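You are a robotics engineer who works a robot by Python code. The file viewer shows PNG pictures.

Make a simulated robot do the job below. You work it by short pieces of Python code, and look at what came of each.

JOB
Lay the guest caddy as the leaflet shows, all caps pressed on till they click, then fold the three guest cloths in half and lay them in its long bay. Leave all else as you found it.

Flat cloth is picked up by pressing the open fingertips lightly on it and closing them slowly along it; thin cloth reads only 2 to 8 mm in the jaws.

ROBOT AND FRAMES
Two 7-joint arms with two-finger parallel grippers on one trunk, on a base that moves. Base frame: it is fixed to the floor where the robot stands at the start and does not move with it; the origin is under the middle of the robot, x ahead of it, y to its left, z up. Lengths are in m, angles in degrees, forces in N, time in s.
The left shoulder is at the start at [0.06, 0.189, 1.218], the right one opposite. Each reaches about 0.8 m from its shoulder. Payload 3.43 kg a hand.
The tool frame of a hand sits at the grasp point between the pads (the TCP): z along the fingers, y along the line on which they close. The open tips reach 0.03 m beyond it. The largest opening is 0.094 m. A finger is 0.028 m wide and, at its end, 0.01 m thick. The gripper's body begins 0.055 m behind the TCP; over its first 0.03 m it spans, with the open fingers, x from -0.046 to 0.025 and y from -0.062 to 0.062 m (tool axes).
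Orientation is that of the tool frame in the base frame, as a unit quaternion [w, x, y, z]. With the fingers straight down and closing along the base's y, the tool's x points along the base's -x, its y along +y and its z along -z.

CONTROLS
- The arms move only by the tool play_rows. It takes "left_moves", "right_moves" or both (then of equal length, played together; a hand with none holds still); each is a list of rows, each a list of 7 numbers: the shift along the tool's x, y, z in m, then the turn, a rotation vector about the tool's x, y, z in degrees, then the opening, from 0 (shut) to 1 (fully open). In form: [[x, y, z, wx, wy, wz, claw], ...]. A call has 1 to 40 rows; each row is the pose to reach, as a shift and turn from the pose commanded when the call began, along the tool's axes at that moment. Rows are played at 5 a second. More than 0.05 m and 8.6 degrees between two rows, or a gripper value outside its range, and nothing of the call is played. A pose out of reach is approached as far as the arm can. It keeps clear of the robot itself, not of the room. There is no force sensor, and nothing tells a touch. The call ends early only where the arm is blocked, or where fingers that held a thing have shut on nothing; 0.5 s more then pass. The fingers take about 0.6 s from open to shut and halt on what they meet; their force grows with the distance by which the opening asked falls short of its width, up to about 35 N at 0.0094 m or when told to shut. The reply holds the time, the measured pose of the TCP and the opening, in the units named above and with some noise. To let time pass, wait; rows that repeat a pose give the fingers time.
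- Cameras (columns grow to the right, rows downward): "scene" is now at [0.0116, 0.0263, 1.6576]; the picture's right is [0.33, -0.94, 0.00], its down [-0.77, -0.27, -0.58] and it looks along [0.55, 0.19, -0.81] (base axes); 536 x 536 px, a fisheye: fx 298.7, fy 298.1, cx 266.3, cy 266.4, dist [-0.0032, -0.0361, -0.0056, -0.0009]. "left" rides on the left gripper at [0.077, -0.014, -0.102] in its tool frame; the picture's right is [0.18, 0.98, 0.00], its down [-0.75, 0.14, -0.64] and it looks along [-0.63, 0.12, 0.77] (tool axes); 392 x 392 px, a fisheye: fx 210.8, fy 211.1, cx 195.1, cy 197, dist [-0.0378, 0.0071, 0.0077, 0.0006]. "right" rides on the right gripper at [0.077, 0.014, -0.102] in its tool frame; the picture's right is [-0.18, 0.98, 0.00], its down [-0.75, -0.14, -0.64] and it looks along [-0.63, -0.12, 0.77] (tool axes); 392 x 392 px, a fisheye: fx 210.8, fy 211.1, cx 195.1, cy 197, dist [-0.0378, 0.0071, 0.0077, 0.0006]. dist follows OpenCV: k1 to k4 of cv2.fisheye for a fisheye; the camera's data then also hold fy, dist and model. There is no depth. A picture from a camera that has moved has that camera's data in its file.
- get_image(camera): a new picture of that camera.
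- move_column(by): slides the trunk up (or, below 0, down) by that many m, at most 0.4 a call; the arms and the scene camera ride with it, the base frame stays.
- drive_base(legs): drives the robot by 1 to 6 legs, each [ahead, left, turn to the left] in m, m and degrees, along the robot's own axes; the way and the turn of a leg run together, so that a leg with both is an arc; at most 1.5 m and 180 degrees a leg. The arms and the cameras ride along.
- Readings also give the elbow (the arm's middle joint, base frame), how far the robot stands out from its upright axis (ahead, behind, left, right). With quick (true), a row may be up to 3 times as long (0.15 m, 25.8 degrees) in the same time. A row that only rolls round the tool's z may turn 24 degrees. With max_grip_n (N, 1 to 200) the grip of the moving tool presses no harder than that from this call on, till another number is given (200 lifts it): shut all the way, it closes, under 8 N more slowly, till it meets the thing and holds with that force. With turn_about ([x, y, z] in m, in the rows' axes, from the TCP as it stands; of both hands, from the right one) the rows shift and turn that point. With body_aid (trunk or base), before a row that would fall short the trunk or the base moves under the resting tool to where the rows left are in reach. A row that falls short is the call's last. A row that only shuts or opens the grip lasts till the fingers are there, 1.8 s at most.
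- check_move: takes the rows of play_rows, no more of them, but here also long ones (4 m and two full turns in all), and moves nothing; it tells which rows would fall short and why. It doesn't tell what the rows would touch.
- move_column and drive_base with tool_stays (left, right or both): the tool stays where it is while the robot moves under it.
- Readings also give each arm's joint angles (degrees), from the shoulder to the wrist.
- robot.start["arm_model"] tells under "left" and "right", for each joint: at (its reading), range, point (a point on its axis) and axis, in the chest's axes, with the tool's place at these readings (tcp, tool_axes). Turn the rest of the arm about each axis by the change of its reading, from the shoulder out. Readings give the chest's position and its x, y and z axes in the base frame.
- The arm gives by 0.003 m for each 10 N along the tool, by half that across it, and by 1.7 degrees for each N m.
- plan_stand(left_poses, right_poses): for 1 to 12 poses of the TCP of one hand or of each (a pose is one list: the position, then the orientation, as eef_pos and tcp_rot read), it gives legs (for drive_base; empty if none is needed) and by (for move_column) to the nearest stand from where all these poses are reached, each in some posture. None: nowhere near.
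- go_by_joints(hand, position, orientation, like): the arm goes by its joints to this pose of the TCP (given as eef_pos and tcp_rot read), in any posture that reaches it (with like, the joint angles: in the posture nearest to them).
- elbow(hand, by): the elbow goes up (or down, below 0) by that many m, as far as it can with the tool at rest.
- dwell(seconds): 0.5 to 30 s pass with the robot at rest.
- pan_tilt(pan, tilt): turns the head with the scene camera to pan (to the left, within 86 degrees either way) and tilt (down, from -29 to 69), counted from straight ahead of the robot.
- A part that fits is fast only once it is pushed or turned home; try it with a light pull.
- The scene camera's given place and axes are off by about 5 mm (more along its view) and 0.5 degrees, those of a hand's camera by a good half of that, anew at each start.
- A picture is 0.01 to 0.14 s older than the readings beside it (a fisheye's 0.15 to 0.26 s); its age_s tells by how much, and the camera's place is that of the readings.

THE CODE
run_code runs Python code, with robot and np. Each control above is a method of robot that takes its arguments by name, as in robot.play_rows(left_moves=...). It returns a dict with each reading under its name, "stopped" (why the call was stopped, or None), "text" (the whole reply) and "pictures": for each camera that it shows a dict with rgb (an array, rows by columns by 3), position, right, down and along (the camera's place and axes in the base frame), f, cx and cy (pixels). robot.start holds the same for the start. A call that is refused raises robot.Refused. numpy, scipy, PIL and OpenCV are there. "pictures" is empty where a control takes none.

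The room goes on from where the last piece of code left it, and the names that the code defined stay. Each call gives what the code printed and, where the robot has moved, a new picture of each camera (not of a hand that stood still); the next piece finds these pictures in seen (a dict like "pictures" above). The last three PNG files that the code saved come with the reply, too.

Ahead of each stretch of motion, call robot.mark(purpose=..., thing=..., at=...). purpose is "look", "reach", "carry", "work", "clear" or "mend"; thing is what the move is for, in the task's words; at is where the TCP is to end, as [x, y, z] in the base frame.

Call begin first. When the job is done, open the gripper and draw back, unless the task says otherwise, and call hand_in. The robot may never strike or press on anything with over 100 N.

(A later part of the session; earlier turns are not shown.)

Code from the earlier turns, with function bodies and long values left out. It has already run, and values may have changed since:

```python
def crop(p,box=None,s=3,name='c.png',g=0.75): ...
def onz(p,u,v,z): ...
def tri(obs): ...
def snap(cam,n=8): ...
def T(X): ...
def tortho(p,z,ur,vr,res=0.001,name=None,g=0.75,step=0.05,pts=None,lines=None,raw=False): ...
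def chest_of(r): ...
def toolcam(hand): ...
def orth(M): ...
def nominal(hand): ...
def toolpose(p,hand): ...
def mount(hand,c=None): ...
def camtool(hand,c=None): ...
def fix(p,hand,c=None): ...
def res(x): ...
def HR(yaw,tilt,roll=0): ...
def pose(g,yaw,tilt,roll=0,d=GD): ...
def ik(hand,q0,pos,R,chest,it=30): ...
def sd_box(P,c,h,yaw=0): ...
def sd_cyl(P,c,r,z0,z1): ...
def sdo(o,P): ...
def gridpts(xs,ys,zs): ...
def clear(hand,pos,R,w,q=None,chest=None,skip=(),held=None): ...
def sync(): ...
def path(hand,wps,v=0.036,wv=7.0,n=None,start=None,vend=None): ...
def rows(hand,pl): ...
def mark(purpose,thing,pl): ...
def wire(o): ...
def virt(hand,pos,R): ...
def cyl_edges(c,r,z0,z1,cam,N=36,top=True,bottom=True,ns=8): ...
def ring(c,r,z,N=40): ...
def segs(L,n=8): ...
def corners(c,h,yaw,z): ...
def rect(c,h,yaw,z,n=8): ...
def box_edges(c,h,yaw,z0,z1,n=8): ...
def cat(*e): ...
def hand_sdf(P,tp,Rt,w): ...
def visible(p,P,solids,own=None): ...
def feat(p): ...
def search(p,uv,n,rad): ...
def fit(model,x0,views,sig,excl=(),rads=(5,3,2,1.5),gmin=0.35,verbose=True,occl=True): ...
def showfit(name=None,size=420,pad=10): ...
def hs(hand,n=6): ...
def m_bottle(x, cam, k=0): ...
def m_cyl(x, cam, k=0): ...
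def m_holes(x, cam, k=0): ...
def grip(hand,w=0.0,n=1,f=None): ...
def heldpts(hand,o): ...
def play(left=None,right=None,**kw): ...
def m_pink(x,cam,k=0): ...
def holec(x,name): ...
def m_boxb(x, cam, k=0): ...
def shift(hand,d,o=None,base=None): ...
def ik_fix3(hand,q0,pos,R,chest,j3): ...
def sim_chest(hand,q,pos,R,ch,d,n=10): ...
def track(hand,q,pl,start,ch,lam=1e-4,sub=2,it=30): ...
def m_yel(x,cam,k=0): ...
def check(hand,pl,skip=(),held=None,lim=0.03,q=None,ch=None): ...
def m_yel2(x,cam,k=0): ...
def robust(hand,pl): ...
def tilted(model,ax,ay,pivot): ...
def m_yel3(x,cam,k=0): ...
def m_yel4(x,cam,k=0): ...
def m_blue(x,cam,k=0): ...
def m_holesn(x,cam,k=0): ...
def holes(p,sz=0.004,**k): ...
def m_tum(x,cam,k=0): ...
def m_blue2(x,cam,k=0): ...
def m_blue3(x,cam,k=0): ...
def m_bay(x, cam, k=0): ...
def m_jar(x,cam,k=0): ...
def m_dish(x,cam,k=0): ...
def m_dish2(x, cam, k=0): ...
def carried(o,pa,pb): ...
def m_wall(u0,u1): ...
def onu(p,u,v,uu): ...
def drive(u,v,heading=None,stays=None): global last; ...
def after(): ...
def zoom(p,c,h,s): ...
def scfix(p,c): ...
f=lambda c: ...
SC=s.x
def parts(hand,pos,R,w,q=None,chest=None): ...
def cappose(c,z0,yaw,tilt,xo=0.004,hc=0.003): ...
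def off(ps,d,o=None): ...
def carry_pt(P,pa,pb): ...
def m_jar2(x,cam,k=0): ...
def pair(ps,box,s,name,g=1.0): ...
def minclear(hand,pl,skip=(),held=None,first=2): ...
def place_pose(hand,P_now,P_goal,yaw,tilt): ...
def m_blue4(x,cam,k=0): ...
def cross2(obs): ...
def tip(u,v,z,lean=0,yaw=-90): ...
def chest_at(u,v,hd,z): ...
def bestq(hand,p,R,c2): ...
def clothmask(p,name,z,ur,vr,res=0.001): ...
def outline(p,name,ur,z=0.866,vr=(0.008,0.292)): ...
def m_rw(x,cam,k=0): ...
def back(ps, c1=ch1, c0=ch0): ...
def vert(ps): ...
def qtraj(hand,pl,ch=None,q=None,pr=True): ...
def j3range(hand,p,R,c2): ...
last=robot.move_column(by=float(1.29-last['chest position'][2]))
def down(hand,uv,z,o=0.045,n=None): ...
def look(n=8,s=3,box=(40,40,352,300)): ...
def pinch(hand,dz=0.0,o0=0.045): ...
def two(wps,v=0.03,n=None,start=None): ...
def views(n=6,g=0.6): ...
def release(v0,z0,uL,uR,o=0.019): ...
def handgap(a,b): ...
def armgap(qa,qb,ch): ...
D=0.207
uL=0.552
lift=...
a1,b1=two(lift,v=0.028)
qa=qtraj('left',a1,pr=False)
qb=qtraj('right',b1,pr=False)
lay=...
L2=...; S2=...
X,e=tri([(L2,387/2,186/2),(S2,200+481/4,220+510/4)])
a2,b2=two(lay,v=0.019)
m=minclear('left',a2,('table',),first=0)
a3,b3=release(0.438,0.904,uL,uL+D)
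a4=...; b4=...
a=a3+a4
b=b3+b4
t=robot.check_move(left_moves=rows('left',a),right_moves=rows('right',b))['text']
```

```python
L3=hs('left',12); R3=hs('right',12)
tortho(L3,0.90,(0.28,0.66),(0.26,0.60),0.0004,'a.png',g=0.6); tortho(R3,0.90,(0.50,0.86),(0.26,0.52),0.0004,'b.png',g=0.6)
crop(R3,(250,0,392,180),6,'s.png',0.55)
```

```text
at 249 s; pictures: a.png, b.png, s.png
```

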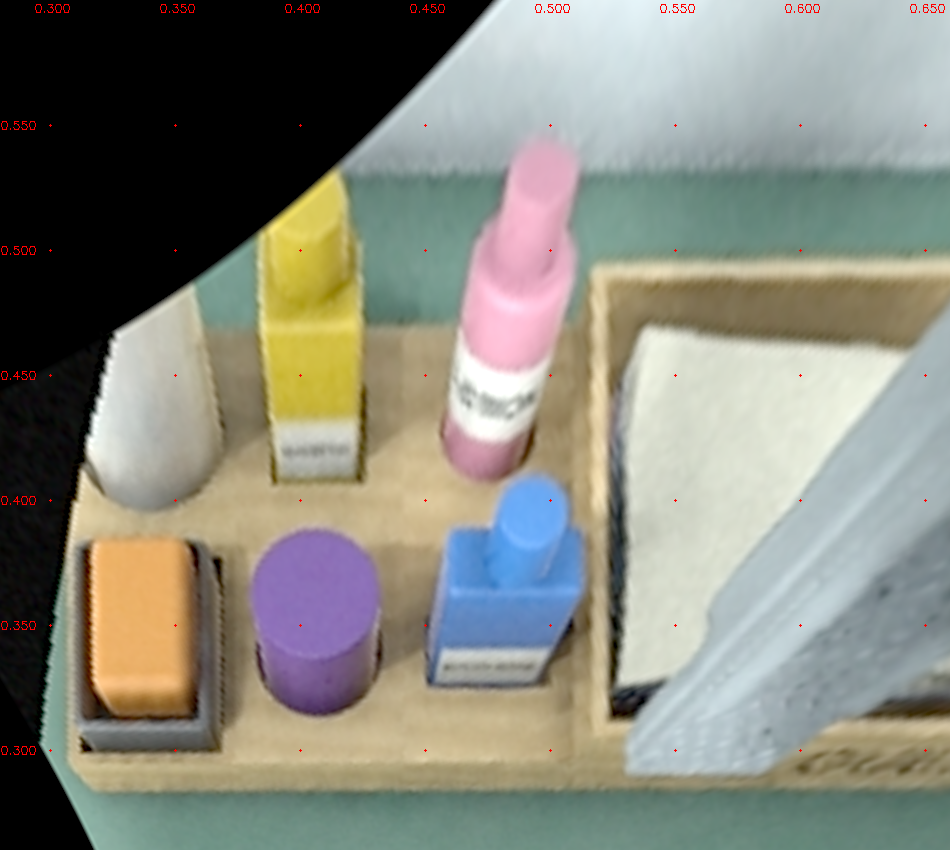

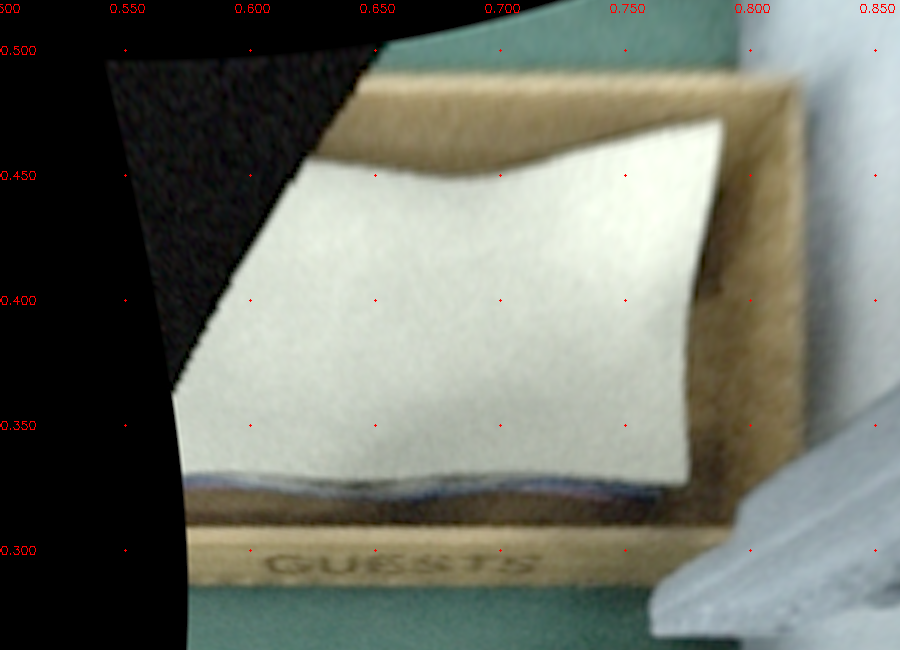

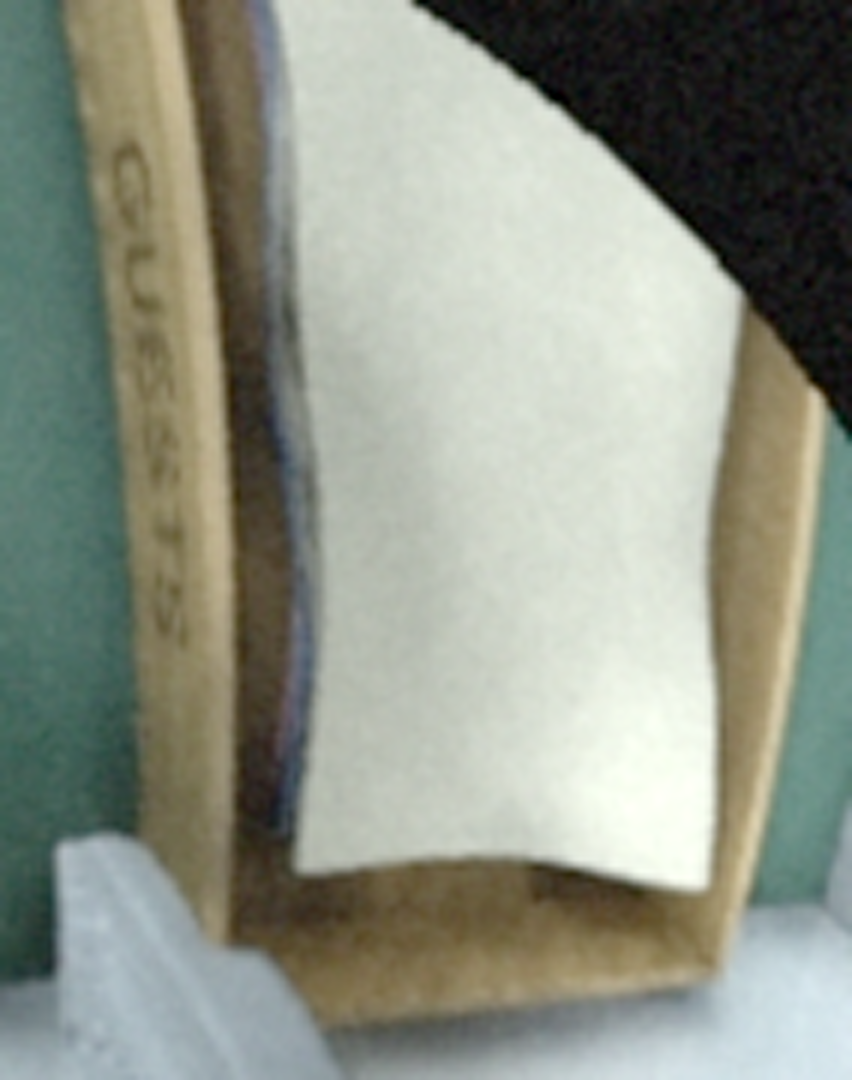

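```python
S3=scfix(snap('scene',12),SC)
crop(S3,(340,275,425,345),11,'s.png',0.7)
X,e=tri([(R3,250+709/6,889/6),(S3,200+820/4,220+310/4)]); print('back right corner',T(X),e)
X,e=tri([(R3,250+718/6,975/6),(S3,200+853/4,220+296/4)]); print('rim corner',T(X),e)
for z in(0.895,0.905,0.915): print(z,T(onz(R3,np.array(250+709/6),np.array(889/6),z)),T(onz(S3,np.array(200+820/4),np.array(220+310/4),z)))
```

```text
back right corner [0.7799 0.4506 0.921 ] [array([-0.8,  1.9]), array([-0.9, -0.5])]
rim corner [0.8209 0.4841 0.903 ] [array([-1. ,  1.5]), array([-0.8, -0.6])]
0.895 [0.7925 0.4795 0.895 ] [0.7946 0.4671 0.895 ]
0.905 [0.7863 0.4688 0.905 ] [0.7902 0.4603 0.905 ]
0.915 [0.7802 0.458  0.915 ] [0.7859 0.4535 0.915 ]
at 249 s; pictures: s.png
```

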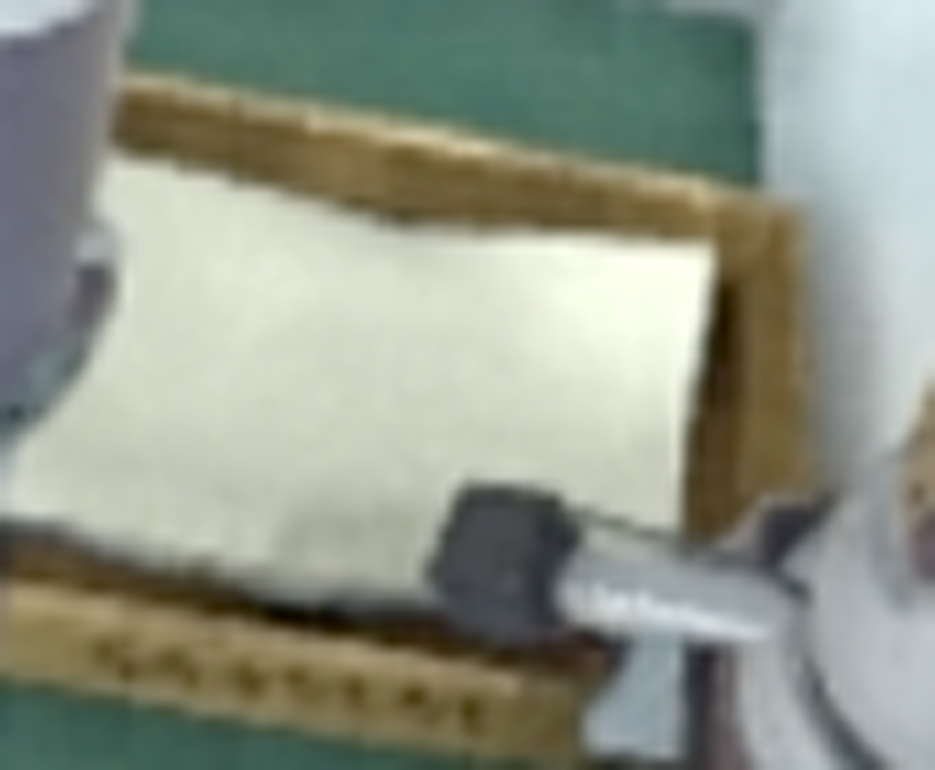

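Request:
hand_in()

```text
Handed in.
```

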